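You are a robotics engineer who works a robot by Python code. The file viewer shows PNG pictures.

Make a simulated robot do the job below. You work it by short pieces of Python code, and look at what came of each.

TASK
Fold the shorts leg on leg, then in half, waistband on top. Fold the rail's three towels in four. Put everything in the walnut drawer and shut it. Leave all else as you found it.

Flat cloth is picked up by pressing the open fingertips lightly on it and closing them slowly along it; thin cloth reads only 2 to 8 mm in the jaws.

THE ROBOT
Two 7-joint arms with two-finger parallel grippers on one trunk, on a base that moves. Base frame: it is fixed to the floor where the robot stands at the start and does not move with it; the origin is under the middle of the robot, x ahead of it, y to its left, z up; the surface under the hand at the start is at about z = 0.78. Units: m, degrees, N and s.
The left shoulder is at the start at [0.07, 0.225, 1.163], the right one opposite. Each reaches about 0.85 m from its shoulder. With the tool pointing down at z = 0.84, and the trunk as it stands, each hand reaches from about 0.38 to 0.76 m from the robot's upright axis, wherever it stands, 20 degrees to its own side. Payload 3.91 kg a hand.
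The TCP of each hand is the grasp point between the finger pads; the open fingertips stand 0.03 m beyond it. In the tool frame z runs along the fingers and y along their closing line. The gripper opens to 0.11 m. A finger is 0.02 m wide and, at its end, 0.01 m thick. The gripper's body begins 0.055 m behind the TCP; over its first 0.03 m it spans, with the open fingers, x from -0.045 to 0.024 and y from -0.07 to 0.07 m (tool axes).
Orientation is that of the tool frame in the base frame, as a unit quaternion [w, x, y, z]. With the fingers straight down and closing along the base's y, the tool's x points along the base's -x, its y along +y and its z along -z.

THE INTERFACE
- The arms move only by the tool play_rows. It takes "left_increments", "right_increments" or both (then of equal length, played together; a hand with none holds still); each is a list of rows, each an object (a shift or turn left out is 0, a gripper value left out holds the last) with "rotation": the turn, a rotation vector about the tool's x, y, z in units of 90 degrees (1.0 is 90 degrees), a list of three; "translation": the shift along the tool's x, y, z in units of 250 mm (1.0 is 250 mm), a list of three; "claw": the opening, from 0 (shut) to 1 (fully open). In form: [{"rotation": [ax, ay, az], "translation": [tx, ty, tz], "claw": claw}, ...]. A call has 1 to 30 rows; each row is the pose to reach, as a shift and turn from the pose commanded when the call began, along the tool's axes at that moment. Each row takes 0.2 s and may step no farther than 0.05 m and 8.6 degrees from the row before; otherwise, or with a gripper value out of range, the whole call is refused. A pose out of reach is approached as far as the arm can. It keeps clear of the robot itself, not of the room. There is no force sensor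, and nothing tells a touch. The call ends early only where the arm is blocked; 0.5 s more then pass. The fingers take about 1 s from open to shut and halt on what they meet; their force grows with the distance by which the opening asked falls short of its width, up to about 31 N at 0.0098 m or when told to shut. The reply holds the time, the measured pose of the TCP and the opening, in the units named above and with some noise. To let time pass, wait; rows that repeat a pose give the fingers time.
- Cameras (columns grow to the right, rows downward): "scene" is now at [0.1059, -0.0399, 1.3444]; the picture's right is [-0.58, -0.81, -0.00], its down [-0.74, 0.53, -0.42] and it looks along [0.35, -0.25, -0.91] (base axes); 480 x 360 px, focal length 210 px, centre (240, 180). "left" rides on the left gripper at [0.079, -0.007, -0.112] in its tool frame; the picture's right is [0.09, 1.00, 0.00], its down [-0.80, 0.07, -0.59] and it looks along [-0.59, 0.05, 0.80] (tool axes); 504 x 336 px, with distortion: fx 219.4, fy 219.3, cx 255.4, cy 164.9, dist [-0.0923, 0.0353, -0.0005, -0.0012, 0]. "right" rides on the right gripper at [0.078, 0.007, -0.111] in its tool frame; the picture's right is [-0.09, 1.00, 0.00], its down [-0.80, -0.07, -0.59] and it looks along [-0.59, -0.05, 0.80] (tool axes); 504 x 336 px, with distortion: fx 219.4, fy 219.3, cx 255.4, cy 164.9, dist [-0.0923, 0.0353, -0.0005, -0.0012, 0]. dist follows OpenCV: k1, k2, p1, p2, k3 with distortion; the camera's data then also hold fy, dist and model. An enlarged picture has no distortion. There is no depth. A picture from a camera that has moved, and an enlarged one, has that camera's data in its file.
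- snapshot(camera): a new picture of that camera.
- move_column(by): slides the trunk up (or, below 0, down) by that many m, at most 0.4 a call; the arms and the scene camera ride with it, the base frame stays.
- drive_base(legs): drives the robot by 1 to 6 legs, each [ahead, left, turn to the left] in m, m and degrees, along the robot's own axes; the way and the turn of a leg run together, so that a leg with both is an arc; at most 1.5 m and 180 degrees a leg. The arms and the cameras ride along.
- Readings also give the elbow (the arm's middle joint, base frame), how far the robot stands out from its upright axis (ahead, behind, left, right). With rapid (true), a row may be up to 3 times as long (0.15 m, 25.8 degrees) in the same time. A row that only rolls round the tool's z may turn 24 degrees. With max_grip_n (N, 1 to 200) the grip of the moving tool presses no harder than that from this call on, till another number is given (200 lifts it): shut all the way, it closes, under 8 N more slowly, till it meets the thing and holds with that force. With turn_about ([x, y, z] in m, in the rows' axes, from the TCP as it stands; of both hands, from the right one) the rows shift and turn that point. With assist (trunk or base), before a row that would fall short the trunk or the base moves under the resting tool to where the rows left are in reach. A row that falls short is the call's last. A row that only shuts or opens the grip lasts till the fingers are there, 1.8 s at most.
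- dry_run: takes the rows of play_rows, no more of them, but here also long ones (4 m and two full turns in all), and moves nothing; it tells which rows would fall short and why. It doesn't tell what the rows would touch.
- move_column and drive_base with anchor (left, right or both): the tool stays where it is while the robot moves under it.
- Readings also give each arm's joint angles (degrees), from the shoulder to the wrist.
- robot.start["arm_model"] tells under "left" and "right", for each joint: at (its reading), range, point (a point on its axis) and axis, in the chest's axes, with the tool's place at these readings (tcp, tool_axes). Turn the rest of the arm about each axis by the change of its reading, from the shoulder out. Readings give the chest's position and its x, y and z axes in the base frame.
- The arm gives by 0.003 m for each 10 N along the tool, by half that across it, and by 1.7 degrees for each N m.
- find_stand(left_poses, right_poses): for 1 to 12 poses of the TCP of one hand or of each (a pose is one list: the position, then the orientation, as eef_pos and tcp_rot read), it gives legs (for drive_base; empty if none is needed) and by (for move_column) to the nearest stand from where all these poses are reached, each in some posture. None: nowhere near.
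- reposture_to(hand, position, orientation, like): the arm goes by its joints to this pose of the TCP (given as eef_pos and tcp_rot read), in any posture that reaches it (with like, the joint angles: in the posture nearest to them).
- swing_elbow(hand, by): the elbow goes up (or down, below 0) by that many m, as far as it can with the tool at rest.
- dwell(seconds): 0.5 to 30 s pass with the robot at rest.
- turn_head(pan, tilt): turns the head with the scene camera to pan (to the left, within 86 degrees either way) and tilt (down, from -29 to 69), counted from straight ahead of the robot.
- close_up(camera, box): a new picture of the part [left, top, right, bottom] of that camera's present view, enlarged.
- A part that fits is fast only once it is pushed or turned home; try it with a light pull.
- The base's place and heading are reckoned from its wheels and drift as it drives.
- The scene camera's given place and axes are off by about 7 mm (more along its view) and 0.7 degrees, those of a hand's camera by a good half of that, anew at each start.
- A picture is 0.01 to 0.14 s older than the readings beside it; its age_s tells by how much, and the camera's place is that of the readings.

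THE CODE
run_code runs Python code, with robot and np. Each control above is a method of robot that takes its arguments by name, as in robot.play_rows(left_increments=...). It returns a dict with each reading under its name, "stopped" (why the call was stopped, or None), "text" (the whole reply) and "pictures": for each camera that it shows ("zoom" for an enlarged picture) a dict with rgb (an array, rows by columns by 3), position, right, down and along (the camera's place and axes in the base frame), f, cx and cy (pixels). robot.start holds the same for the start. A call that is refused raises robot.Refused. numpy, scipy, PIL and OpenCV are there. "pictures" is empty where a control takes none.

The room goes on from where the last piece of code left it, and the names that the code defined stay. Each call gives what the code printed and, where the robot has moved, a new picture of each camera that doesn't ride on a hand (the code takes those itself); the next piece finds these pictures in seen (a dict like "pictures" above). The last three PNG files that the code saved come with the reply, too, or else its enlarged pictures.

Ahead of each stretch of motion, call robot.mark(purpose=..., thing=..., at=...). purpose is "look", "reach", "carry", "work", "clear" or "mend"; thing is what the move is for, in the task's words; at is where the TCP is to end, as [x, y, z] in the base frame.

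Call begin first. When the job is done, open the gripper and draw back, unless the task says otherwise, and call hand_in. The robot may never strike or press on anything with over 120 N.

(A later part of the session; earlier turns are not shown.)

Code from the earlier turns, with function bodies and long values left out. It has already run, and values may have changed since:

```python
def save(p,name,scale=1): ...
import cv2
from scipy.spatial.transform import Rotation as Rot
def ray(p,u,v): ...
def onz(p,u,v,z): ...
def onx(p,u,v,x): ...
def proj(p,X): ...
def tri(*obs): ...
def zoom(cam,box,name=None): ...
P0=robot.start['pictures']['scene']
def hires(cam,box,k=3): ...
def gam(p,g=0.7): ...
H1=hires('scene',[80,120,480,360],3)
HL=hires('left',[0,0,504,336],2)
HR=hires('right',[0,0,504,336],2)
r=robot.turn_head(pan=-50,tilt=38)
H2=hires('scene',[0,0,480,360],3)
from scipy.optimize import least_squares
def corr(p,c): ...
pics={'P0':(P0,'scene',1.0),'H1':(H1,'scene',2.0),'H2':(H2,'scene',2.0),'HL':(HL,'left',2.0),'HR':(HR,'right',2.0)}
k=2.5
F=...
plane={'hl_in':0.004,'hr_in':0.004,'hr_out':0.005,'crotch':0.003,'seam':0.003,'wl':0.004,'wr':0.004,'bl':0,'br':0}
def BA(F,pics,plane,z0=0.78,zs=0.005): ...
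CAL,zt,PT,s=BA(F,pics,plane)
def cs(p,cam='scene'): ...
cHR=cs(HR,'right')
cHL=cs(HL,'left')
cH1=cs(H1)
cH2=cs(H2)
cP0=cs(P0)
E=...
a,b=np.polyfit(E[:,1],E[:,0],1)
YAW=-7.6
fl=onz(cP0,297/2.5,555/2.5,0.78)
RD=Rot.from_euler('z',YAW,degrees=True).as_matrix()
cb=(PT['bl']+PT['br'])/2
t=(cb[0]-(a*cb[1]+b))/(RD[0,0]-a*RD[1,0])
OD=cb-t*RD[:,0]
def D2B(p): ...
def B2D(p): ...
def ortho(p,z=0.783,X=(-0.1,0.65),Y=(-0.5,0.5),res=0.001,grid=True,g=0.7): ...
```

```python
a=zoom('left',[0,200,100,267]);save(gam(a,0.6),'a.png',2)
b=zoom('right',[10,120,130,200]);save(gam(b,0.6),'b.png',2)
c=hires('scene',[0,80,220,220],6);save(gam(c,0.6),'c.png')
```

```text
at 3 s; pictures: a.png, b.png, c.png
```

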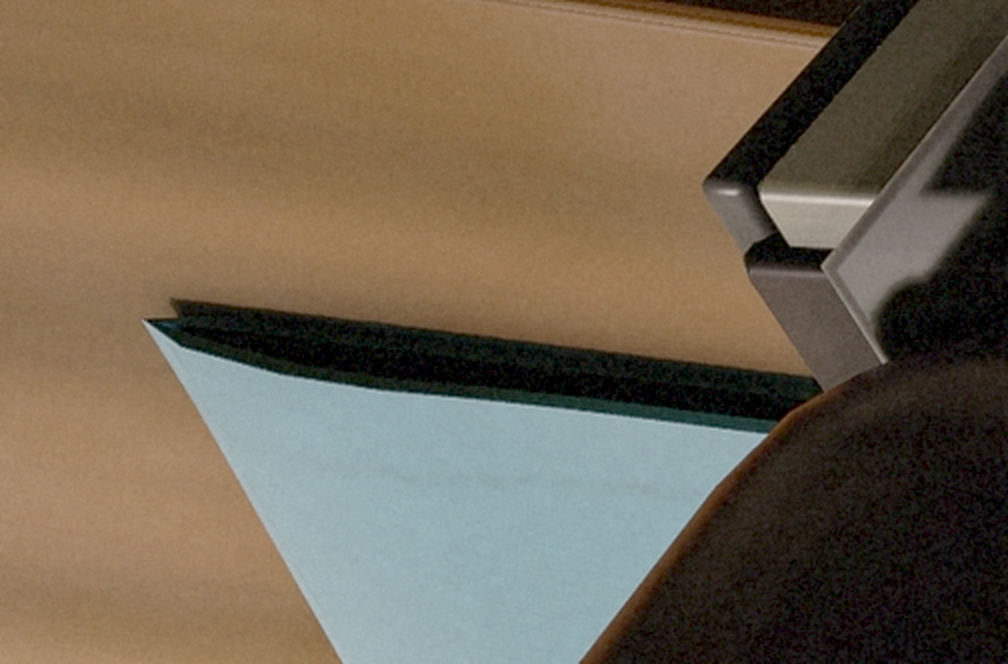

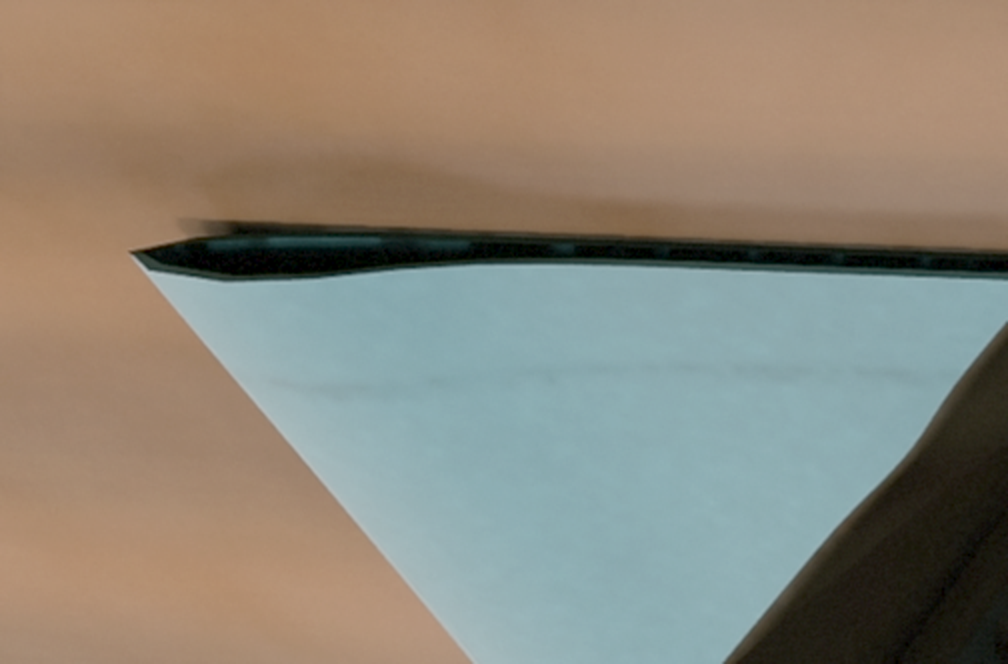

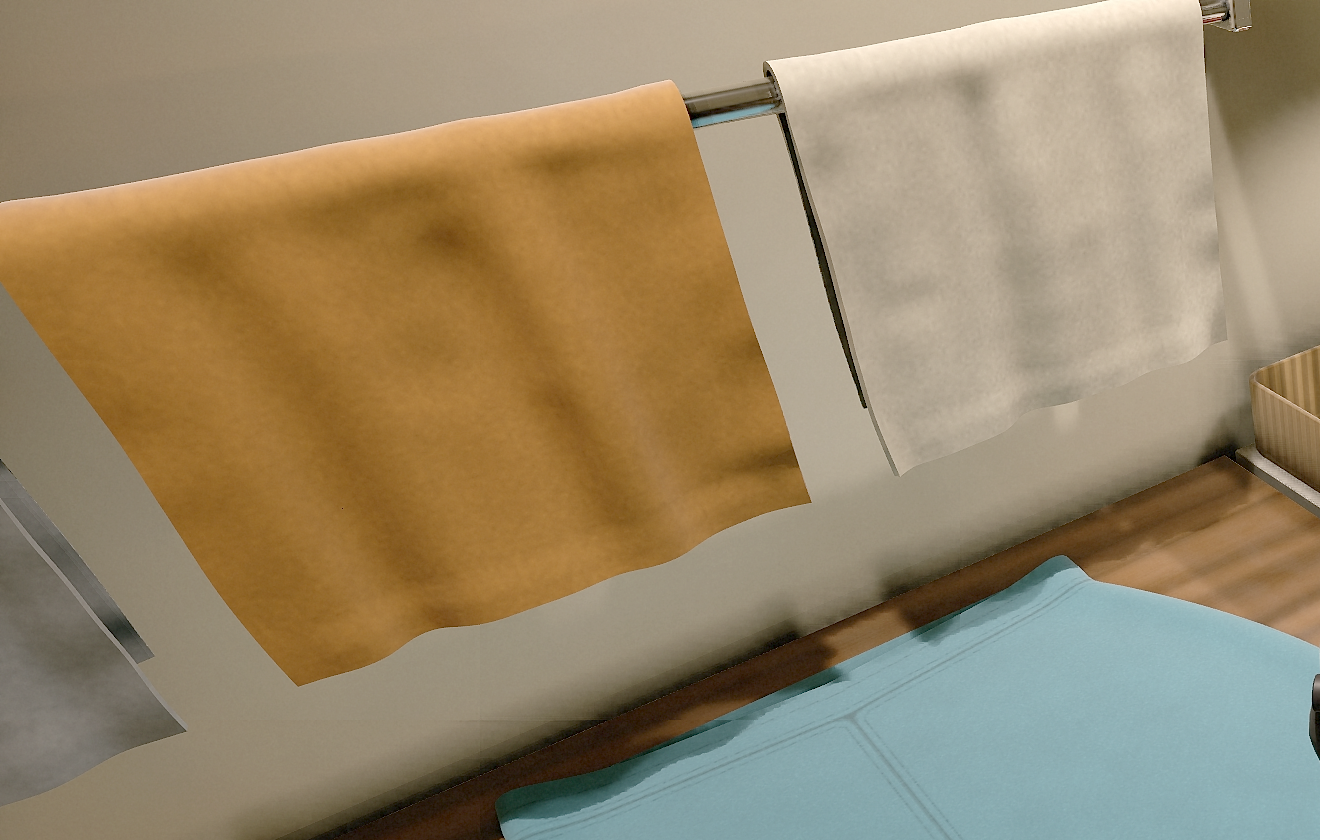

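```python
import time
ST={}
def upd(r):
    for k_,v in r.items():
        if k_ not in('pictures','text'): ST[k_]=v
    return r
upd(r)
def q2R(q): return Rot.from_quat([q[1],q[2],q[3],q[0]]).as_matrix()
def R2q(R): q=Rot.from_matrix(R).as_quat();return [float(q[3]),float(q[0]),float(q[1]),float(q[2])]
def Rx(a): return Rot.from_euler('x',a,degrees=True).as_matrix()
def Ry(a): return Rot.from_euler('y',a,degrees=True).as_matrix()
def Rz(a): return Rot.from_euler('z',a,degrees=True).as_matrix()
RDOWN=np.diag([-1.,1,-1])
def ori(fwd=0,side=0,roll=0,yaw=0):
    """table-frame orientation: fwd>0 fingers point ahead, side>0 fingers point left, roll about the fingers' axis (as yaw when down)"""
    return Rz(yaw)@Rx(side)@Ry(-fwd)@Rz(roll)@RDOWN
AM=robot.start['arm_model']
def fk(h,q):
    m=AM[h];R=np.eye(3);t=np.zeros(3);pts=[];ax=[]
    for i in range(7):
        a=np.array(m['axis'][i]);a=a/np.linalg.norm(a);p=np.array(m['point'][i])
        pts.append(R@p+t);ax.append(R@a)
        th=np.radians(q[i]-m['at'][i]);K=np.array([[0,-a[2],a[1]],[a[2],0,-a[0]],[-a[1],a[0],0]])
        Ri=np.eye(3)+np.sin(th)*K+(1-np.cos(th))*K@K
        t=R@(p-Ri@p)+t;R=R@Ri
    return R@np.array(m['tcp'])+t,R@np.array(m['tool_axes']).T,np.array(pts),np.array(ax)
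for h in('left','right'):
    p,R,pts,ax=fk(h,ST[h+'_joint angles']);print(p+ST['chest position'],ST[h+'_eef_pos']);print(pts, np.linalg.norm(pts[3]-pts[1]),np.linalg.norm(pts[5]-pts[3]),np.linalg.norm(p-pts[5]))
CMD={}
def sync(hs=('left','right')):
    for h in hs: CMD[h]=[np.array(ST[h+'_eef_pos']),q2R(ST[h+'_tcp_rot']),CMD[h][2] if h in CMD else 1.0]
sync()
def rowsB(h,poses):
    p0,R0,_=CMD[h];out=[]
    for p,R,c in poses:
        out.append({'translation':[float(x) for x in R0.T@(p-p0)/0.25],'rotation':[float(x) for x in Rot.from_matrix(R0.T@R).as_rotvec()/(np.pi/2)],'claw':float(np.clip(c,0,1))})
    return out
d=robot.dry_run(left_increments=rowsB('left',[(np.array([0.35,0,0.9]),RDOWN,1),(np.array([0.9,0,0.85]),RDOWN,1)]))
print(d)
print(robot.find_stand(left_poses=[list(D2B([0.09,0.29,0.81]))+R2q(RD@ori())],right_poses=[list(D2B([0.49,0.18,0.81]))+R2q(RD@ori(fwd=35))]))
```

```text
[ 0.3064 -0.0046  0.7859] [0.3076, -0.0057, 0.7847]
[[ 0.0672  0.1571  0.0001]
 [ 0.0672  0.2271 -0.0001]
 [ 0.067   0.2397 -0.0891]
 [ 0.0792  0.2542 -0.2992]
 [ 0.2481  0.0398 -0.2148]
 [ 0.3033 -0.0024 -0.1869]
 [ 0.3034 -0.0025 -0.2419]] 0.30058694241803324 0.3587754098800088 0.19000210525149835
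[ 0.3563 -0.366   0.8399] [0.3577, -0.3668, 0.8366]
[[ 0.0672 -0.1529  0.0006]
 [ 0.0672 -0.2229  0.0008]
 [ 0.0759 -0.3122 -0.006 ]
 [ 0.1159 -0.5185 -0.025 ]
 [ 0.3591 -0.3724 -0.0586]
 [ 0.3531 -0.3634 -0.1329]
 [ 0.3532 -0.3635 -0.1879]] 0.30070227800932936 0.30320107498997534 0.19000223681232092
{'stopped': None, 'text': 'left hand would fall short: row 1, 2 (row 1: joint 6 at its end (1 is at the shoulder); short by 0.099 m and 0.0 degrees; no clear posture reaches the last pose from here; it does with the base 0.3 m ahead and 0.0 to the left; with assist the robot looks for a place from which the rows are in reach)', 'left hand would fall short': 'row 1, 2 (row 1: joint 6 at its end (1 is at the shoulder); short by 0.099 m and 0.0 degrees; no clear posture reaches the last pose from here; it does with the base 0.3 m ahead and 0.0 to the left; with assist the robot looks for a place from which the rows are in reach)', 'pictures': {}}
{'stopped': None, 'text': 'legs: [[0.225, 0.0, 0.0]]\nby: 0.0', 'legs': [[0.225, 0.0, 0.0]], 'by': 0.0, 'pictures': {}}
at 3 s; pictures: scene
```

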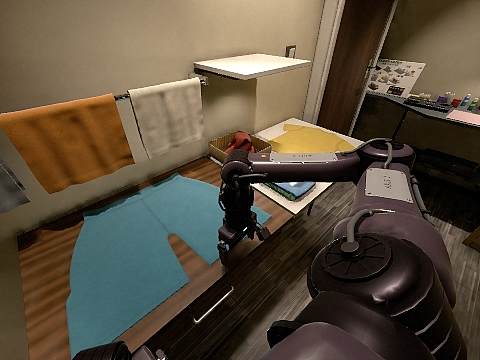

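```python
LIM=np.array(AM['left']['range'])
def ik(h,p,R,q0,it=60):
    q=np.array(q0,float)
    for _ in range(it):
        pp,RR,pts,ax=fk(h,q)
        e=np.r_[p-pp,0.2*Rot.from_matrix(R@RR.T).as_rotvec()]
        if np.linalg.norm(e)<3e-4: break
        J=np.vstack([np.cross(ax,pp-pts).T,0.2*ax.T])
        w=np.ones(7)
        for _2 in range(2):
            Jw=J*w;dq=w*(Jw.T@np.linalg.solve(Jw@Jw.T+1e-4*np.eye(6),e))
            bad=((q<=LIM[:,0]+1.01)&(dq<0))|((q>=LIM[:,1]-1.01)&(dq>0))
            if not bad.any(): break
            w[bad]=0
        dq=np.degrees(dq);m=np.abs(dq).max()
        if m>20:dq*=20/m
        q=np.clip(q+dq,LIM[:,0]+1,LIM[:,1]-1)
    return q,np.linalg.norm(e)
def toRobot(stand,p,R):
    """stand=(X,Y,heading,chest z) in the table frame -> chest frame"""
    M=Rz(-stand[2]);return M@(np.array(p)-[stand[0],stand[1],stand[3]]),M@R
SEEDS=[[10,15,-30,110,10,-100,30],[50,70,-60,100,-70,-20,110],[40,40,-30,70,-30,-70,40],[60,20,0,30,0,-50,0],[60,60,-60,50,-50,-30,70],[20,30,-20,100,0,-20,0]]
def sols(h,p,R):
    out=[]
    for s_ in SEEDS:
        q,e=ik(h,p,R,s_)
        if e<2e-3: out.append((float(np.min(np.minimum(q-LIM[:,0],LIM[:,1]-q))),q))
    out.sort(key=lambda a:-a[0]);return out
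def show(stand,h,p,R):
    s_=sols(h,*toRobot(stand,p,R))
    print(stand,h,np.round(p,2),'n',len(s_), (round(s_[0][0]),np.round(s_[0][1]),np.round(fk(h,s_[0][1])[2][3],2)) if s_ else None)
t0=time.time()
for st in [(-0.28,0.3,10,1.163),(-0.28,0.3,15,1.1),(-0.28,0.25,20,1.163),(-0.28,0.3,0,1.1)]:
    show(st,'left',[0.09,0.295,0.81],ori());show(st,'right',[0.495,0.18,0.81],ori(fwd=35))
for st in [(-0.28,-0.15,10,1.163),(-0.28,-0.2,15,1.1),(-0.28,-0.15,20,1.163),(-0.28,-0.2,25,1.163)]:
    show(st,'left',[0.09,-0.29,0.82],ori(side=30));show(st,'right',[0.495,-0.18,0.82],ori(fwd=35,side=30))
print(time.time()-t0)
```

```text
(-0.28, 0.3, 10, 1.163) left [0.09 0.3  0.81] n 6 (1, array([   8.,   -9.,  -44.,  102.,   -2., -114.,   36.]), array([ 0.12,  0.17, -0.29]))
(-0.28, 0.3, 10, 1.163) right [0.5  0.18 0.81] n 6 (40, array([ 62.,  26., -59.,  49., -44., -38.,  90.]), array([ 0.32, -0.34, -0.12]))
(-0.28, 0.3, 15, 1.1) left [0.09 0.3  0.81] n 2 (1, array([ 92.,  -5., -97.,  92., -83.,   2., 171.]), array([0.36, 0.18, 0.01]))
(-0.28, 0.3, 15, 1.1) right [0.5  0.18 0.81] n 6 (42, array([ 41.,  19.,  -9.,  67., -34., -69.,  51.]), array([ 0.27, -0.32, -0.2 ]))
(-0.28, 0.25, 20, 1.163) left [0.09 0.3  0.81] n 6 (8, array([  87.,   -3., -104.,   90.,  -76.,   -3.,  163.]), array([ 0.37,  0.19, -0.02]))
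(-0.28, 0.25, 20, 1.163) right [0.5  0.18 0.81] n 6 (45, array([ 37.,  22., -15.,  65., -26., -63.,  54.]), array([ 0.25, -0.33, -0.21]))
(-0.28, 0.3, 0, 1.1) left [0.09 0.3  0.81] n 0 None
(-0.28, 0.3, 0, 1.1) right [0.5  0.18 0.81] n 6 (31, array([ 72.,   8., -59.,  34., -48., -38.,  85.]), array([ 0.36, -0.25, -0.08]))
(-0.28, -0.15, 10, 1.163) left [ 0.09 -0.29  0.82] n 0 None
(-0.28, -0.15, 10, 1.163) right [ 0.5  -0.18  0.82] n 6 (46, array([ 60.,  24., -58.,  48., -38., -15., 105.]), array([ 0.32, -0.33, -0.13]))
(-0.28, -0.2, 15, 1.1) left [ 0.09 -0.29  0.82] n 0 None
(-0.28, -0.2, 15, 1.1) right [ 0.5  -0.18  0.82] n 6 (39, array([ 63.,  30., -56.,  58., -45., -22., 114.]), array([ 0.31, -0.36, -0.11]))
(-0.28, -0.15, 20, 1.163) left [ 0.09 -0.29  0.82] n 0 None
(-0.28, -0.15, 20, 1.163) right [ 0.5  -0.18  0.82] n 6 (46, array([ 53.,  42., -55.,  63., -38., -16., 113.]), array([ 0.26, -0.41, -0.13]))
(-0.28, -0.2, 25, 1.163) left [ 0.09 -0.29  0.82] n 0 None
(-0.28, -0.2, 25, 1.163) right [ 0.5  -0.18  0.82] n 6 (48, array([ 52.,  45., -55.,  67., -36., -19., 117.]), array([ 0.25, -0.42, -0.13]))
0.6552283763885498
at 3 s; pictures: none, as the robot has not moved
```

```python
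def segd(a,b,c,d):
    t=np.linspace(0,1,9)[:,None];A=a+t*(b-a);B=c+t*(d-c)
    return np.sqrt(((A[:,None]-B[None])**2).sum(-1).min())
def caps(h,q):
    p,R,pts,ax=fk(h,q)
    return [(pts[1],pts[3],0.055),(pts[3],pts[4],0.045),(pts[4],pts[5],0.045),(pts[5],p-0.07*R[:,2],0.045),(p-0.07*R[:,2]-0.05*R[:,1],p-0.07*R[:,2]+0.05*R[:,1],0.03),(p-0.11*R[:,2],p-0.112*R[:,2]+0.085*R[:,0],0.025),(p-0.05*R[:,2],p+0.02*R[:,2],0.015)]
def trunkclear(h,q):
    m=9
    for a,b,r_ in caps(h,q)[1:]:
        for t in (0,.25,.5,.75,1):
            x=a+t*(b-a);d=np.hypot(max(abs(x[0]-0.02)-0.13,0),max(abs(x[1])-0.16,0));m=min(m,d-r_)
    return m
def armclear(ql,qr):
    return min(segd(a,b,c,d)-r1-r2 for a,b,r1 in caps('left',ql) for c,d,r2 in caps('right',qr))
def best(stand,pl,Rl,pr,Rr):
    sl=sols('left',*toRobot(stand,pl,Rl));sr=sols('right',*toRobot(stand,pr,Rr));b=None
    for ml,ql in sl:
        for mr,qr in sr:
            tl,tr,ac=trunkclear('left',ql),trunkclear('right',qr),armclear(ql,qr)
            sc=min(ml/20,mr/20,tl/0.05,tr/0.05,ac/0.08)
            if b is None or sc>b[0]: b=(round(sc,2),round(ml),round(mr),round(tl,3),round(tr,3),round(ac,3),np.round(ql),np.round(qr))
    return b
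import itertools
t0=time.time();res_=[]
for X,Y,hd,fw in itertools.product([-0.30,-0.34],[0.1,0.2,0.3],[0,10,20],[0,-20]):
    st=(X,Y,hd,1.163);b=best(st,[0.09,0.295,0.81],ori(fwd=fw),[0.495,0.18,0.81],ori(fwd=40))
    if b: res_.append((b[0],st,fw,b[1:]))
for x in sorted(res_,key=lambda a:-a[0])[:12]: print(x)
print()
res_=[]
for X,Y,hd,fw in itertools.product([-0.30,-0.34],[-0.15,-0.25,-0.35],[0,10,20],[0,-20]):
    st=(X,Y,hd,1.163);b=best(st,[0.09,-0.29,0.82],ori(fwd=fw,side=20),[0.495,-0.18,0.82],ori(fwd=40,side=20))
    if b: res_.append((b[0],st,fw,b[1:]))
for x in sorted(res_,key=lambda a:-a[0])[:12]: print(x)
print(time.time()-t0)
```

```text
(0.45, (-0.3, 0.2, 10, 1.163), -20, (9, 32, np.float64(0.185), np.float64(0.172), np.float64(0.129), array([  93.,    8., -115.,   83.,  -75.,   24.,  154.]), array([ 66.,  10., -63.,  34., -32., -39.,  87.])))
(0.44, (-0.3, 0.2, 10, 1.163), 0, (9, 19, np.float64(0.142), np.float64(0.115), np.float64(0.101), array([  88.,   17., -105.,  101.,  -75.,   -4.,  163.]), array([ 49.,  -4., -14.,  40.,  13., -51.,  13.])))
(0.43, (-0.3, 0.2, 20, 1.163), 0, (9, 47, np.float64(0.144), np.float64(0.205), np.float64(0.19), array([  88.,    4., -104.,   91.,  -75.,   -2.,  156.]), array([ 60.,  30., -60.,  53., -37., -44.,  96.])))
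(0.42, (-0.34, 0.3, 10, 1.163), 0, (8, 15, np.float64(0.164), np.float64(0.182), np.float64(0.095), array([  88.,   -3., -104.,   79.,  -76.,    0.,  162.]), array([ 71.,  11., -66.,  17., -33., -24.,  80.])))
(0.34, (-0.34, 0.2, 20, 1.163), 0, (7, 28, np.float64(0.178), np.float64(0.132), np.float64(0.094), array([  86.,    1., -102.,   79.,  -77.,   -1.,  149.]), array([ 49.,   5.,  -5.,  40.,  11., -51.,  11.])))
(0.29, (-0.34, 0.3, 20, 1.163), 0, (6, 34, np.float64(0.147), np.float64(0.131), np.float64(0.054), array([  87.,  -17., -106.,   67.,  -75.,    4.,  155.]), array([ 41.,  11.,   5.,  51.,   3., -54.,   8.])))
(0.28, (-0.3, 0.3, 0, 1.163), -20, (6, 24, np.float64(0.173), np.float64(0.148), np.float64(0.089), array([  92.,    6., -112.,   84.,  -73.,   23.,  166.]), array([ 60.,   1., -34.,  27., -15., -42.,  43.])))
(0.28, (-0.34, 0.3, 10, 1.163), -20, (6, 15, np.float64(0.157), np.float64(0.182), np.float64(0.066), array([  91.,  -15., -116.,   56.,  -78.,   33.,  149.]), array([ 71.,  11., -66.,  17., -33., -24.,  80.])))
(0.26, (-0.3, 0.1, 20, 1.163), 0, (5, 19, np.float64(0.178), np.float64(0.117), np.float64(0.123), array([  84.,   21., -100.,   96.,  -79.,   -6.,  144.]), array([ 49.,  -4., -15.,  39.,  21., -52.,  14.])))
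(0.26, (-0.3, 0.1, 20, 1.163), -20, (5, 19, np.float64(0.186), np.float64(0.117), np.float64(0.097), array([  94.,    6., -117.,   76.,  -79.,   25.,  137.]), array([ 49.,  -4., -15.,  39.,  21., -52.,  14.])))
(0.25, (-0.3, 0.3, 10, 1.163), -20, (5, 44, np.float64(0.166), np.float64(0.197), np.float64(0.12), array([  89.,   -9., -110.,   69.,  -79.,   24.,  157.]), array([ 62.,  25., -61.,  46., -36., -36.,  86.])))
(0.22, (-0.3, 0.3, 20, 1.163), 0, (4, 51, np.float64(0.11), np.float64(0.171), np.float64(0.119), array([  83.,  -13., -101.,   77.,  -80.,   -4.,  160.]), array([ 35.,  28., -15.,  64., -24., -55.,  52.])))

(np.float64(-0.48), (-0.3, -0.35, 20, 1.163), 0, (1, 21, np.float64(0.119), np.float64(0.14), np.float64(-0.038), array([  97.,  -22., -117.,   76.,  -83.,    9.,  166.]), array([ 57.,  -2., -26.,  28.,  -8., -40.,  59.])))
9.01378583908081
at 3 s; pictures: none, as the robot has not moved
```

```python
rng=np.random.default_rng(0)
SEEDS=[[10,15,-30,110,10,-100,30],[50,70,-60,100,-70,-20,110],[40,40,-30,70,-30,-70,40],[30,10,-60,110,10,-80,60],[60,60,-60,50,-50,-30,70]]
def search(near,sgn,Yr,hr,n=250,sr=(0,0)):
    out=[]
    for i in range(n):
        st=(round(rng.uniform(-0.36,-0.28),2),round(rng.uniform(*Yr),2),round(rng.uniform(*hr)),round(rng.uniform(1.1,1.25),2))
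        fw=round(rng.uniform(0,40));sd=round(rng.uniform(*sr))
        N=([0.09,0.295*sgn,0.81],ori(fwd=fw,side=sd));Fa=([0.495,0.18*sgn,0.81],ori(fwd=40,side=sd))
        b=best(st,*N,*Fa) if near=='left' else best(st,*Fa,*N)
        if b: out.append((float(b[0]),st,fw,sd,[float(x) for x in b[1:6]],b[6],b[7]))
    out.sort(key=lambda a:-a[0]);return out
t0=time.time()
for args in [('left',1,(0.0,0.35),(-5,25)),('left',-1,(-0.45,-0.1),(0,45))]:
    o=search(*args,n=200);print(args)
    for x in o[:10]: print(x)
print(time.time()-t0)
```

```text
('left', 1, (0.0, 0.35), (-5, 25))
(1.92, (-0.3, 0.17, 25, 1.22), 33, 0, [38.0, 47.0, 0.108, 0.2, 0.238], array([ 43.,  24., -80., 106., -45., -64., 105.]), array([ 55.,  30., -62.,  49., -29., -41.,  96.]))
(1.76, (-0.29, 0.12, 23, 1.24), 32, 0, [35.0, 35.0, 0.121, 0.138, 0.203], array([ 42.,  35., -81., 109., -37., -58.,  99.]), array([ 46.,  12., -37.,  40.,  -5., -48.,  57.]))
(1.63, (-0.35, 0.21, 24, 1.21), 39, 0, [39.0, 33.0, 0.128, 0.155, 0.153], array([ 52.,  16., -90.,  98., -36., -62., 107.]), array([ 48.,  15., -16.,  35.,  -4., -44.,  34.]))
(1.62, (-0.31, 0.13, 22, 1.22), 34, 0, [35.0, 32.0, 0.122, 0.145, 0.194], array([ 42.,  33., -78., 109., -39., -60., 100.]), array([ 51.,  10., -35.,  34.,  -6., -47.,  54.]))
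(1.57, (-0.29, 0.17, 22, 1.21), 37, 0, [31.0, 32.0, 0.098, 0.106, 0.15], array([ 48.,  30., -89., 113., -36., -66., 108.]), array([ 37.,   9., -15.,  53.,   9., -53.,  25.]))
(1.55, (-0.31, 0.13, 25, 1.25), 27, 0, [34.0, 31.0, 0.128, 0.135, 0.181], array([ 42.,  25., -76.,  99., -50., -56., 103.]), array([ 47.,  10., -27.,  33.,   1., -44.,  44.]))
(1.48, (-0.3, 0.2, 24, 1.16), 40, 0, [30.0, 34.0, 0.08, 0.11, 0.12], array([ 36.,  23., -74., 114., -35., -75.,  93.]), array([ 34.,  11.,  -6.,  64.,   8., -61.,  19.]))
(1.4, (-0.29, 0.27, 16, 1.24), 33, 0, [33.0, 31.0, 0.07, 0.102, 0.114], array([ 46.,  14., -89., 100., -51., -71., 127.]), array([ 35.,   8.,  -7.,  49.,   4., -46.,  17.]))
(1.4, (-0.34, 0.24, 16, 1.13), 39, 0, [31.0, 38.0, 0.07, 0.166, 0.142], array([ 28.,  14., -58., 111., -46., -84.,  93.]), array([ 54.,  15., -25.,  42., -17., -53.,  47.]))
(1.36, (-0.34, 0.3, 12, 1.17), 36, 0, [31.0, 30.0, 0.068, 0.166, 0.12], array([ 32.,  11., -67., 103., -38., -84.,  96.]), array([ 56.,  13., -26.,  32., -16., -43.,  43.]))
('left', -1, (-0.45, -0.1), (0, 45))
(1.07, (-0.31, -0.3, 27, 1.21), 40, 0, [23.0, 21.0, 0.055, 0.169, 0.103], array([ 55.,  -0., -99.,  94., -44., -68., 125.]), array([ 63.,  11., -62.,  23., -25., -40.,  91.]))
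(0.84, (-0.33, -0.43, 45, 1.16), 27, 0, [17.0, 19.0, 0.128, 0.195, 0.087], array([ 68.,  -6., -91.,  85., -66., -39., 123.]), array([ 68.,  20., -56.,  21., -30., -46.,  96.]))
(0.78, (-0.32, -0.31, 27, 1.2), 36, 0, [27.0, 18.0, 0.077, 0.154, 0.063], array([ 40.,   4., -83.,  95., -36., -74.,  97.]), array([ 59.,   5., -36.,  20.,  -3., -45.,  55.]))
(0.76, (-0.33, -0.33, 42, 1.23), 35, 0, [15.0, 38.0, 0.061, 0.17, 0.072], array([ 43.,  -8., -91.,  81., -31., -62.,  89.]), array([ 44.,  24., -27.,  40.,  -5., -50.,  60.]))
(0.71, (-0.29, -0.18, 15, 1.24), 34, 0, [16.0, 28.0, 0.036, 0.164, 0.083], array([ 38.,  -7., -90.,  82., -28., -80., 105.]), array([ 61.,  11., -72.,  30., -26., -33.,  93.]))
(0.7, (-0.32, -0.32, 24, 1.1), 38, 0, [26.0, 16.0, 0.035, 0.177, 0.062], array([ 29.,   6., -72., 111.,   2., -89.,  49.]), array([ 77.,   4., -67.,  18., -40., -40.,  99.]))
(0.69, (-0.35, -0.36, 38, 1.13), 33, 0, [14.0, 19.0, 0.107, 0.198, 0.065], array([ 66.,  -9., -87.,  86., -69., -50., 132.]), array([ 73.,  19., -65.,  21., -38., -40., 101.]))
(0.68, (-0.29, -0.42, 39, 1.22), 19, 0, [14.0, 20.0, 0.108, 0.149, 0.062], array([ 60.,  -0., -90.,  86., -70., -42., 126.]), array([ 55.,   7., -32.,  22.,   6., -49.,  54.]))
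(0.66, (-0.28, -0.2, 15, 1.24), 28, 0, [19.0, 29.0, 0.033, 0.162, 0.076], array([ 31.,  -4., -81.,  86., -35., -82., 102.]), array([ 61.,  10., -73.,  31., -26., -35.,  95.]))
(0.58, (-0.33, -0.39, 41, 1.12), 24, 0, [12.0, 41.0, 0.111, 0.177, 0.047], array([ 83., -11., -96.,  86., -71., -27., 143.]), array([ 54.,  20., -27.,  43.,  -7., -63.,  58.]))
34.81752586364746
at 3 s; pictures: none, as the robot has not moved
```

```python
def search2(sgn,Yr,hr,n=250,sr=(0,0),Xr=(-0.34,-0.285)):
    out=[]
    for i in range(n):
        st=(round(rng.uniform(*Xr),2),round(rng.uniform(*Yr),2),round(rng.uniform(*hr)),1.2)
        fw=35;sd=round(rng.uniform(*sr))
        N=([0.08,0.28*sgn,0.81],ori(fwd=fw,side=sd));Fa=([0.498,0.165*sgn,0.81],ori(fwd=40,side=sd))
        b=best(st,*Fa,*N)
        if b: out.append((float(b[0]),st,fw,sd,[float(x) for x in b[1:6]],b[6],b[7]))
    out.sort(key=lambda a:-a[0]);return out
o=search2(1,(0.22,0.45),(-42,-15),150)
for x in o[:12]: print(x)
print()
o=search2(-1,(-0.22,0.05),(-32,-5),150,sr=(30,30))
for x in o[:12]: print(x)
print([x[:2] for x in o if x[1][1]>-0.1 and x[0]>1])
```

```text
(1.44, (-0.3, 0.38, -42, 1.2), 35, 0, [32.0, 30.0, 0.2, 0.072, 0.148], array([ 64.,  24., -67.,  34., -35., -44., 111.]), array([ 38.,   7., -81.,  99., -38., -66.,  85.]))
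(1.22, (-0.32, 0.34, -39, 1.2), 35, 0, [30.0, 24.0, 0.196, 0.069, 0.119], array([ 61.,  24., -59.,  32., -29., -45.,  98.]), array([ 40.,   1., -83.,  94., -39., -68.,  91.]))
(1.22, (-0.29, 0.41, -39, 1.2), 35, 0, [24.0, 38.0, 0.157, 0.071, 0.117], array([ 56.,   9., -36.,  26.,   0., -53.,  61.]), array([ 34.,  15., -75., 105., -36., -66.,  80.]))
(1.19, (-0.32, 0.33, -38, 1.2), 35, 0, [31.0, 24.0, 0.196, 0.065, 0.116], array([ 61.,  24., -59.,  33., -29., -45.,  98.]), array([ 41.,   1., -84.,  94., -39., -68.,  93.]))
(1.17, (-0.32, 0.34, -40, 1.2), 35, 0, [31.0, 23.0, 0.203, 0.066, 0.125], array([ 63.,  26., -67.,  33., -34., -42., 107.]), array([ 41.,   0., -84.,  93., -39., -67.,  91.]))
(1.16, (-0.3, 0.32, -30, 1.2), 35, 0, [25.0, 27.0, 0.174, 0.058, 0.114], array([ 63.,  12., -62.,  27., -27., -44.,  94.]), array([ 52.,   4., -91.,  99., -57., -67., 126.]))
(1.12, (-0.32, 0.29, -32, 1.2), 35, 0, [29.0, 23.0, 0.187, 0.056, 0.101], array([ 62.,  20., -61.,  31., -28., -43.,  94.]), array([ 40.,  -0., -84.,  93., -39., -73.,  98.]))
(1.08, (-0.31, 0.31, -34, 1.2), 35, 0, [32.0, 25.0, 0.194, 0.054, 0.12], array([ 64.,  22., -68.,  34., -33., -42., 105.]), array([ 40.,   2., -84.,  96., -40., -72.,  97.]))
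(1.07, (-0.32, 0.31, -32, 1.2), 35, 0, [21.0, 22.0, 0.179, 0.067, 0.1], array([ 64.,  14., -61.,  23., -26., -41.,  92.]), array([ 53.,  -1., -91.,  93., -54., -64., 123.]))
(1.06, (-0.31, 0.27, -25, 1.2), 35, 0, [22.0, 26.0, 0.171, 0.053, 0.091], array([ 64.,  10., -63.,  24., -26., -40.,  90.]), array([ 38.,   3., -83.,  97., -40., -78., 103.]))
(1.02, (-0.32, 0.25, -25, 1.2), 35, 0, [22.0, 22.0, 0.175, 0.054, 0.082], array([ 64.,  12., -62.,  24., -26., -39.,  89.]), array([ 39.,  -1., -83.,  92., -39., -77., 103.]))
(1.02, (-0.29, 0.37, -32, 1.2), 35, 0, [20.0, 37.0, 0.151, 0.073, 0.103], array([ 58.,   4., -39.,  22.,  -1., -50.,  60.]), array([ 36.,  16., -79., 107., -36., -71.,  90.]))

(2.06, (-0.33, -0.19, -31, 1.2), 35, 30, [41.0, 42.0, 0.182, 0.108, 0.167], array([ 48.,  26., -45.,  43.,   4., -66.,  40.]), array([ 38.,  23., -75., 102., -33., -34., 101.]))
(2.01, (-0.32, -0.2, -32, 1.2), 35, 30, [41.0, 41.0, 0.22, 0.101, 0.22], array([ 63.,  34., -76.,  43., -41., -56.,  96.]), array([ 38.,  22., -76., 103., -32., -36., 100.]))
(1.86, (-0.31, -0.19, -29, 1.2), 35, 30, [46.0, 37.0, 0.179, 0.093, 0.177], array([ 46.,  26., -47.,  48.,   3., -68.,  41.]), array([ 33.,  27., -71., 107., -32., -37.,  98.]))
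(1.83, (-0.32, -0.21, -25, 1.2), 35, 30, [38.0, 37.0, 0.165, 0.098, 0.155], array([ 50.,  19., -46.,  40.,   9., -63.,  33.]), array([ 36.,  29., -75., 107., -28., -39., 102.]))
(1.77, (-0.3, -0.2, -29, 1.2), 35, 30, [41.0, 35.0, 0.214, 0.089, 0.229], array([ 63.,  31., -77.,  46., -43., -58.,  98.]), array([ 35.,  28., -76., 109., -29., -38., 100.]))
(1.75, (-0.33, -0.18, -29, 1.2), 35, 30, [35.0, 41.0, 0.18, 0.106, 0.175], array([ 53.,  22., -51.,  37.,  -3., -64.,  48.]), array([ 34.,  26., -70., 103., -34., -35.,  98.]))
(1.73, (-0.29, -0.18, -31, 1.2), 35, 30, [44.0, 35.0, 0.214, 0.088, 0.234], array([ 58.,  34., -67.,  51., -40., -65.,  93.]), array([ 31.,  29., -71., 109., -32., -37.,  97.]))
(1.73, (-0.29, -0.18, -31, 1.2), 35, 30, [44.0, 35.0, 0.214, 0.088, 0.234], array([ 58.,  34., -67.,  51., -40., -65.,  93.]), array([ 31.,  29., -71., 109., -32., -37.,  97.]))
(1.71, (-0.29, -0.14, -31, 1.2), 35, 30, [42.0, 34.0, 0.17, 0.109, 0.19], array([ 45.,  24., -48.,  50.,   9., -73.,  39.]), array([ 32.,  34., -68., 110., -35., -32.,  97.]))
(1.71, (-0.3, -0.1, -31, 1.2), 35, 30, [34.0, 36.0, 0.167, 0.136, 0.199], array([ 54.,  17., -54.,  36.,  -2., -70.,  51.]), array([ 37.,  38., -69., 108., -36., -25.,  99.]))
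(1.67, (-0.29, -0.12, -30, 1.2), 35, 30, [35.0, 33.0, 0.188, 0.12, 0.23], array([ 62.,  20., -70.,  37., -36., -65.,  89.]), array([ 32.,  38., -67., 111., -35., -29.,  98.]))
(1.65, (-0.3, -0.13, -27, 1.2), 35, 30, [34.0, 33.0, 0.161, 0.121, 0.187], array([ 54.,  14., -54.,  36.,   2., -68.,  46.]), array([ 32.,  39., -67., 111., -33., -30.,  99.]))
[]
at 3 s; pictures: none, as the robot has not moved
```

```python
from scipy.interpolate import PchipInterpolator,CubicHermiteSpline
from scipy.spatial.transform import Slerp
def stand():
    x,y,hd=ST['robot x, y, heading'];p=B2D([x,y,0]);return (p[0],p[1],hd-YAW)
def poseD(h,cmd=True):
    if cmd: return B2D(CMD[h][0]),RD.T@CMD[h][1]
    return B2D(ST[h+'_eef_pos']),RD.T@q2R(ST[h+'_tcp_rot'])
def emu(st,p,R):
    """where the pose would have to be now, to be (p,R) once the robot has driven to stand st"""
    s0=stand();M=Rz(s0[2]-st[2]);dz=st[3] if len(st)>3 else 0
    return M@(np.array(p,float)-[st[0],st[1],dz])+[s0[0],s0[1],0],M@R
def carry(s0,s1,p,R):
    M=Rz(s1[2]-s0[2]);return M@(np.array(p,float)-[s0[0],s0[1],0])+[s1[0],s1[1],0],M@R
def interp(h,keys,N=None,start=None):
    """keys: (row, pos, R, claw) in the table frame; None holds. returns poses in the base frame"""
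    p,R=poseD(h) if start is None else start[:2];c=CMD[h][2] if start is None else start[2]
    T=[0];Pp=[p];Rs=[R];C=[c]
    for t,p_,R_,c_ in keys:
        T.append(t);Pp.append(Pp[-1] if p_ is None else np.array(p_,float));Rs.append(Rs[-1] if R_ is None else R_);C.append(C[-1] if c_ is None else c_)
    T=np.array(T,float);Pp=np.array(Pp)
    if len(T)>2:
        dv=PchipInterpolator(T,Pp).derivative()(T)
    else: dv=np.zeros_like(Pp)
    dv[0]=0.5*(Pp[1]-Pp[0])/(T[1]-T[0]);dv[-1]=0.3*(Pp[-1]-Pp[-2])/(T[-1]-T[-2])
    sp=CubicHermiteSpline(T,Pp,dv);sl=Slerp(T,Rot.from_matrix(np.array(Rs)))
    N=N or int(T[-1]);out=[]
    for i in range(1,N+1):
        t=min(i,T[-1]);out.append((D2B(sp(t)),RD@sl(t).as_matrix(),float(np.interp(t,T,C))))
    return out
def steps(h,poses):
    p,R,_=CMD[h];mt=mr=0
    for p2,R2,c in poses:
        mt=max(mt,np.linalg.norm(p2-p));mr=max(mr,np.degrees(Rot.from_matrix(R.T@R2).magnitude()));p,R=p2,R2
    return round(float(mt),3),round(float(mr),1)
def report():
    print('t',ST['t'],'stand',np.round(stand(),3),'chest z',ST['chest position'][2],'stopped',ST.get('stopped'))
    for h in('left','right'):
        p,R=poseD(h,False);pc,Rc=poseD(h)
        print(' ',h,'at',p,'off mm',np.round((p-pc)*1000,1),'deg',round(np.degrees(Rot.from_matrix(R@Rc.T).magnitude()),1),'open',ST[h+'_opening'],'q',ST[h+'_joint angles'],'elbow',np.round(B2D(ST[h+'_elbow']),2))
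def go(left=None,right=None,dry=False,quiet=False,**kw):
    K={h:k_ for h,k_ in(('left',left),('right',right)) if k_}
    N=max(int(k_[-1][0]) for k_ in K.values())
    PS={h:interp(h,k_,N) for h,k_ in K.items()}
    if dry:
        print({h:steps(h,PS[h]) for h in PS},N)
        idx=np.unique(np.round(np.linspace(0,N-1,min(N,30))).astype(int))
        d=robot.dry_run(**{h+'_increments':rowsB(h,[PS[h][i] for i in idx]) for h in PS});print(d['text']);return d
    nc=int(np.ceil(N/30));cuts=np.round(np.linspace(0,N,nc+1)).astype(int)
    for a_,b_ in zip(cuts[:-1],cuts[1:]):
        r=robot.play_rows(**{h+'_increments':rowsB(h,PS[h][a_:b_]) for h in PS},**kw);upd(r)
        for h in PS: CMD[h]=list(PS[h][b_-1])
        extra=[l for l in r['text'].split('\n') if l.split(':')[0] not in BASEKEYS]
        if extra: print('NOTE',extra)
        if r['stopped'] or any('short' in l for l in extra):
            report();sync(tuple(PS));raise RuntimeError('stopped: %s'%r['stopped'])
    if not quiet: report()
    return r
BASEKEYS=set(robot.start.keys())
def dryseq(seqL,seqR):
    kw={}
    if seqL: kw['left_increments']=rowsB('left',[(D2B(p),RD@R,0.5) for p,R in seqL])
    if seqR: kw['right_increments']=rowsB('right',[(D2B(p),RD@R,0.5) for p,R in seqR])
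    print(robot.dry_run(**kw)['text'])
def legto(st):
    s0=stand();d=Rz(-s0[2])@np.array([st[0]-s0[0],st[1]-s0[1],0]);th=np.radians(st[2]-s0[2])
    # body-frame twist whose arc ends at d
    if abs(th)>1e-6:
        V=np.array([[np.sin(th),-(1-np.cos(th))],[1-np.cos(th),np.sin(th)]])/th;v=np.linalg.solve(V,d[:2])
    else: v=d[:2]
    return [float(v[0]),float(v[1]),float(np.degrees(th))],d[:2]
SA=(-0.30,0.33,-30);SB=(-0.30,-0.05,-20)
Lr=ori(fwd=40);Rr=ori(fwd=35)
pl,Rl0=poseD('left');pr,Rr0=poseD('right')
sL=[(pl+[0.0,0.01,0.075],Rl0@Ry(12)),emu(SA,[0.25,0.3,0.9],ori(fwd=30,yaw=-15)),emu(SA,[0.43,0.17,0.88],Lr)]
sR=[(pr+[0.0,0.02,0.03],Rr0),emu(SA,[0.0,0.1,0.88],ori(fwd=20,yaw=-15)),emu(SA,[0.06,0.29,0.87],Rr)]
for a_,b_ in [([0.498,0.17,0.81],[0.08,0.29,0.81]),([0.498,0.14,0.81],[0.08,0.26,0.81]),([0.48,0.11,0.89],[0.08,0.16,0.95])]:
    sL.append(emu(SA,a_,Lr));sR.append(emu(SA,b_,Rr))
print(carry(SA,SB,[0.48,0.11,0.89],Lr)[0],carry(SA,SB,[0.08,0.16,0.95],Rr)[0])
for a_,b_,sd in [([0.49,-0.14,0.86],[0.08,-0.22,0.89],15),([0.498,-0.155,0.82],[0.08,-0.275,0.82],30),([0.44,-0.2,0.88],[0.05,-0.33,0.88],30)]:
    sL.append(emu(SB,a_,ori(fwd=40,side=sd)));sR.append(emu(SB,b_,ori(fwd=35,side=sd)))
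print((Rl0@Ry(12))[:,2])
dryseq(sL,sR)
```

```text
[ 0.5064 -0.1312  0.89  ] [ 0.1037 -0.1514  0.95  ]
[-0.2085 -0.0239 -0.9777]
left hand would fall short: row 1, 2, 8 (row 1: joint 6 at its end (1 is at the shoulder); short by 0.063 m and 10.0 degrees; another posture of the arm reaches the last pose; with assist the robot looks for a place from which the rows are in reach)
right hand would fall short: row 3 (row 3: joint 5, 7 at its end (1 is at the shoulder); short by 0.191 m and 20.0 degrees; another posture of the arm reaches the last pose; with assist the robot looks for a place from which the rows are in reach)
at 3 s; pictures: scene
```

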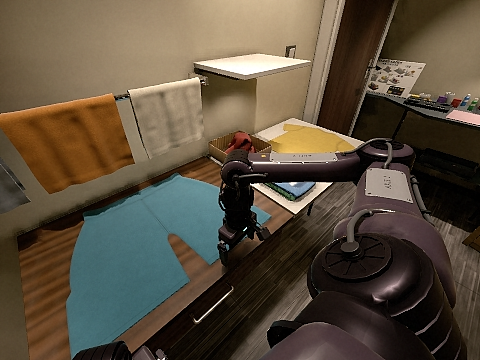

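```python
def dense(h,seq,n):
    """seq of (pos,R); n rows each"""
    p,R=poseD(h);out=[]
    for (p2,R2),m in zip(seq,n):
        sl=Slerp([0,1],Rot.from_matrix([R,R2]))
        for i in range(1,m+1): out.append((p+(np.array(p2)-p)*i/m,sl(i/m).as_matrix()))
        p,R=np.array(p2,float),R2
    return out
def test(SA,SB,fwR=35,fwL=40):
    Lr=ori(fwd=fwL);Rr=ori(fwd=fwR)
    sL=[(pl+[0.0,0.01,0.075],ori(fwd=25,yaw=7.6)),emu(SA,[0.25,0.3,0.9],ori(fwd=35,yaw=-15)),emu(SA,[0.43,0.17,0.88],Lr)]
    sR=[(pr+[0.0,0.02,0.02],ori(fwd=20,yaw=7.6)),emu(SA,[0.03,0.1,0.86],ori(fwd=40,yaw=-15)),emu(SA,[0.06,0.29,0.86],Rr)]
    for a_,b_ in [([0.498,0.17,0.81],[0.08,0.29,0.81]),([0.498,0.14,0.81],[0.08,0.26,0.81]),([0.46,0.11,0.89],[0.07,0.16,0.95])]:
        sL.append(emu(SA,a_,Lr));sR.append(emu(SA,b_,Rr))
    for a_,b_,sd in [([0.49,-0.14,0.86],[0.08,-0.22,0.89],15),([0.498,-0.155,0.82],[0.08,-0.275,0.82],30),([0.44,-0.2,0.88],[0.05,-0.33,0.88],30)]:
        sL.append(emu(SB,a_,ori(fwd=fwL,side=sd)));sR.append(emu(SB,b_,ori(fwd=fwR,side=sd)))
    n=[3,5,5,3,1,4,4,2,2]
    print(SA,SB,fwR,np.cumsum(n));dryseq(dense('left',sL,n),dense('right',sR,n))
test(SA,SB)
test((-0.30,0.37,-38),(-0.30,-0.03,-25))
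test((-0.30,0.40,-40),(-0.30,-0.03,-28),40)
```

```text
(-0.3, 0.33, -30) (-0.3, -0.05, -20) 35 [ 3  8 13 16 17 21 25 27 29]
left hand would fall short: row 27 (row 27: the arm is stretched; short by 0.018 m and 6.0 degrees; another posture of the arm reaches the last pose; with assist the robot looks for a place from which the rows are in reach)
right hand would fall short: row 10, 11, 12 (row 10: joint 5, 7 at its end (1 is at the shoulder); short by 0.02 m and 1.0 degrees; another posture of the arm reaches the last pose; with assist the robot looks for a place from which the rows are in reach)
(-0.3, 0.37, -38) (-0.3, -0.03, -25) 35 [ 3  8 13 16 17 21 25 27 29]
left hand would fall short: row 27 (row 27: the arm is stretched; short by 0.011 m and 4.0 degrees; another posture of the arm reaches the last pose; with assist the robot looks for a place from which the rows are in reach)
(-0.3, 0.4, -40) (-0.3, -0.03, -28) 40 [ 3  8 13 16 17 21 25 27 29]
every row is in reach
at 3 s; pictures: scene
```

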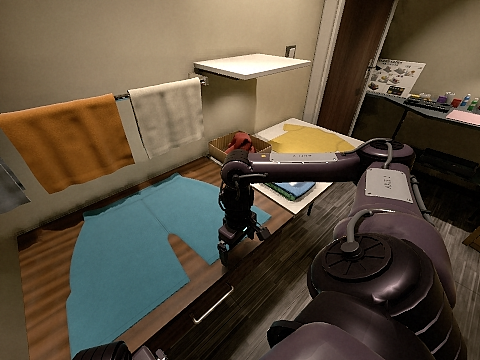

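```python
SA=(-0.30,0.40,-40);SB=(-0.30,-0.05,-28)
Lr=ori(fwd=40);Rr=ori(fwd=40)
robot.mark(purpose='reach',thing='shorts (left waist corner and left hem corner)',at=[float(x) for x in D2B([0.498,0.17,0.81])])
a1=emu(SA,[0.25,0.3,0.9],ori(fwd=35,yaw=-15));a2=emu(SA,[0.42,0.175,0.88],Lr)
b1=emu(SA,[0.03,0.1,0.86],ori(fwd=40,yaw=-15));b2=emu(SA,[0.05,0.29,0.86],Rr)
kl=[(4,pl+[0.0,0.01,0.075],ori(fwd=25,yaw=7.6),None),(14,*a1,0.7),(22,*a2,0.55)]
kr=[(4,pr+[0.0,0.02,0.02],ori(fwd=20,yaw=7.6),None),(14,*b1,0.7),(22,*b2,0.55)]
print(a1[0],a2[0],b1[0],b2[0])
d=go(kl,kr,dry=True)
if 'every row' in d['text']:
    go(kl,kr)
    upd(robot.turn_head(pan=15,tilt=42))
    print(legto(SA))
```

```text
[0.0664 0.5408 0.9   ] [0.2735 0.5817 0.88  ] [0.0653 0.2435 0.86  ] [-0.0613  0.3866  0.86  ]
{'left': (0.044, 6.3), 'right': (0.044, 5.0)} 22
every row is in reach
NOTE ["left joints allow a turn about the tool's z of: [350.0, -90.0]", "right joints allow a turn about the tool's z of: [170.0, -250.0]"]
t 8.4 stand [-0.379  0.203  7.5  ] chest z 1.1627 stopped None
  left at [0.2727 0.5836 0.8792] off mm [-0.7  1.9 -0.8] deg 0.2 open 0.0602 q [39.4, 16.3, -28.7, 73.2, 29.2, -81.4, 30.7] elbow [-0.16  0.53  0.95]
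  right at [-0.0617  0.388   0.8594] off mm [-0.4  1.4 -0.6] deg 0.4 open 0.06 q [51.5, 6.3, -79.0, 113.2, -78.0, -67.2, 131.9] elbow [-0.05  0.01  0.98]
([0.021143814305390144, 0.2175143819554345, -47.5], array([0.1039, 0.1852]))
at 10 s; pictures: scene
```

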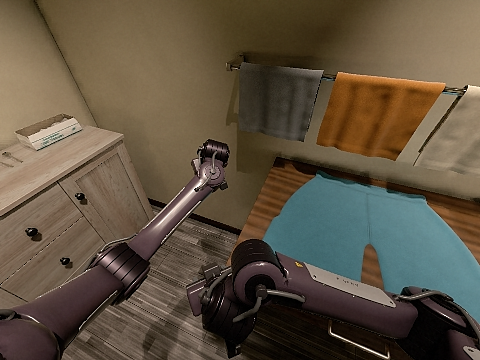

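```python
BASEKEYS|={"left joints allow a turn about the tool's z of","right joints allow a turn about the tool's z of"}
H3=hires('scene',[200,40,480,360],3)
def drive(st,**kw):
    s0=stand();leg,_=legto(st);old={h:poseD(h) for h in CMD}
    r=upd(robot.drive_base(legs=[leg],**kw))
    extra=[l for l in r['text'].split('\n') if l.split(':')[0] not in BASEKEYS]
    if extra: print('NOTE',extra)
    sync();report();return r
drive(SA)
H4=hires('scene',[0,0,480,360],3);save(gam(H4),'h4.png')
save(ortho(cs(H4),z=0.78),'o.png')
```

```text
t 12.8 stand [ -0.301   0.412 -41.   ] chest z 1.1627 stopped None
  left at [0.4182 0.1713 0.8797] off mm [0. 0. 0.] deg 0.0 open 0.0602 q [39.5, 16.4, -28.8, 73.3, 29.2, -81.4, 30.7] elbow [0.1  0.46 0.95]
  right at [0.0501 0.2923 0.8596] off mm [0. 0. 0.] deg 0.0 open 0.06 q [51.4, 6.4, -79.0, 113.3, -78.1, -67.2, 132.0] elbow [-0.22  0.03  0.98]
at 13 s; pictures: scene, h4.png, o.png
```

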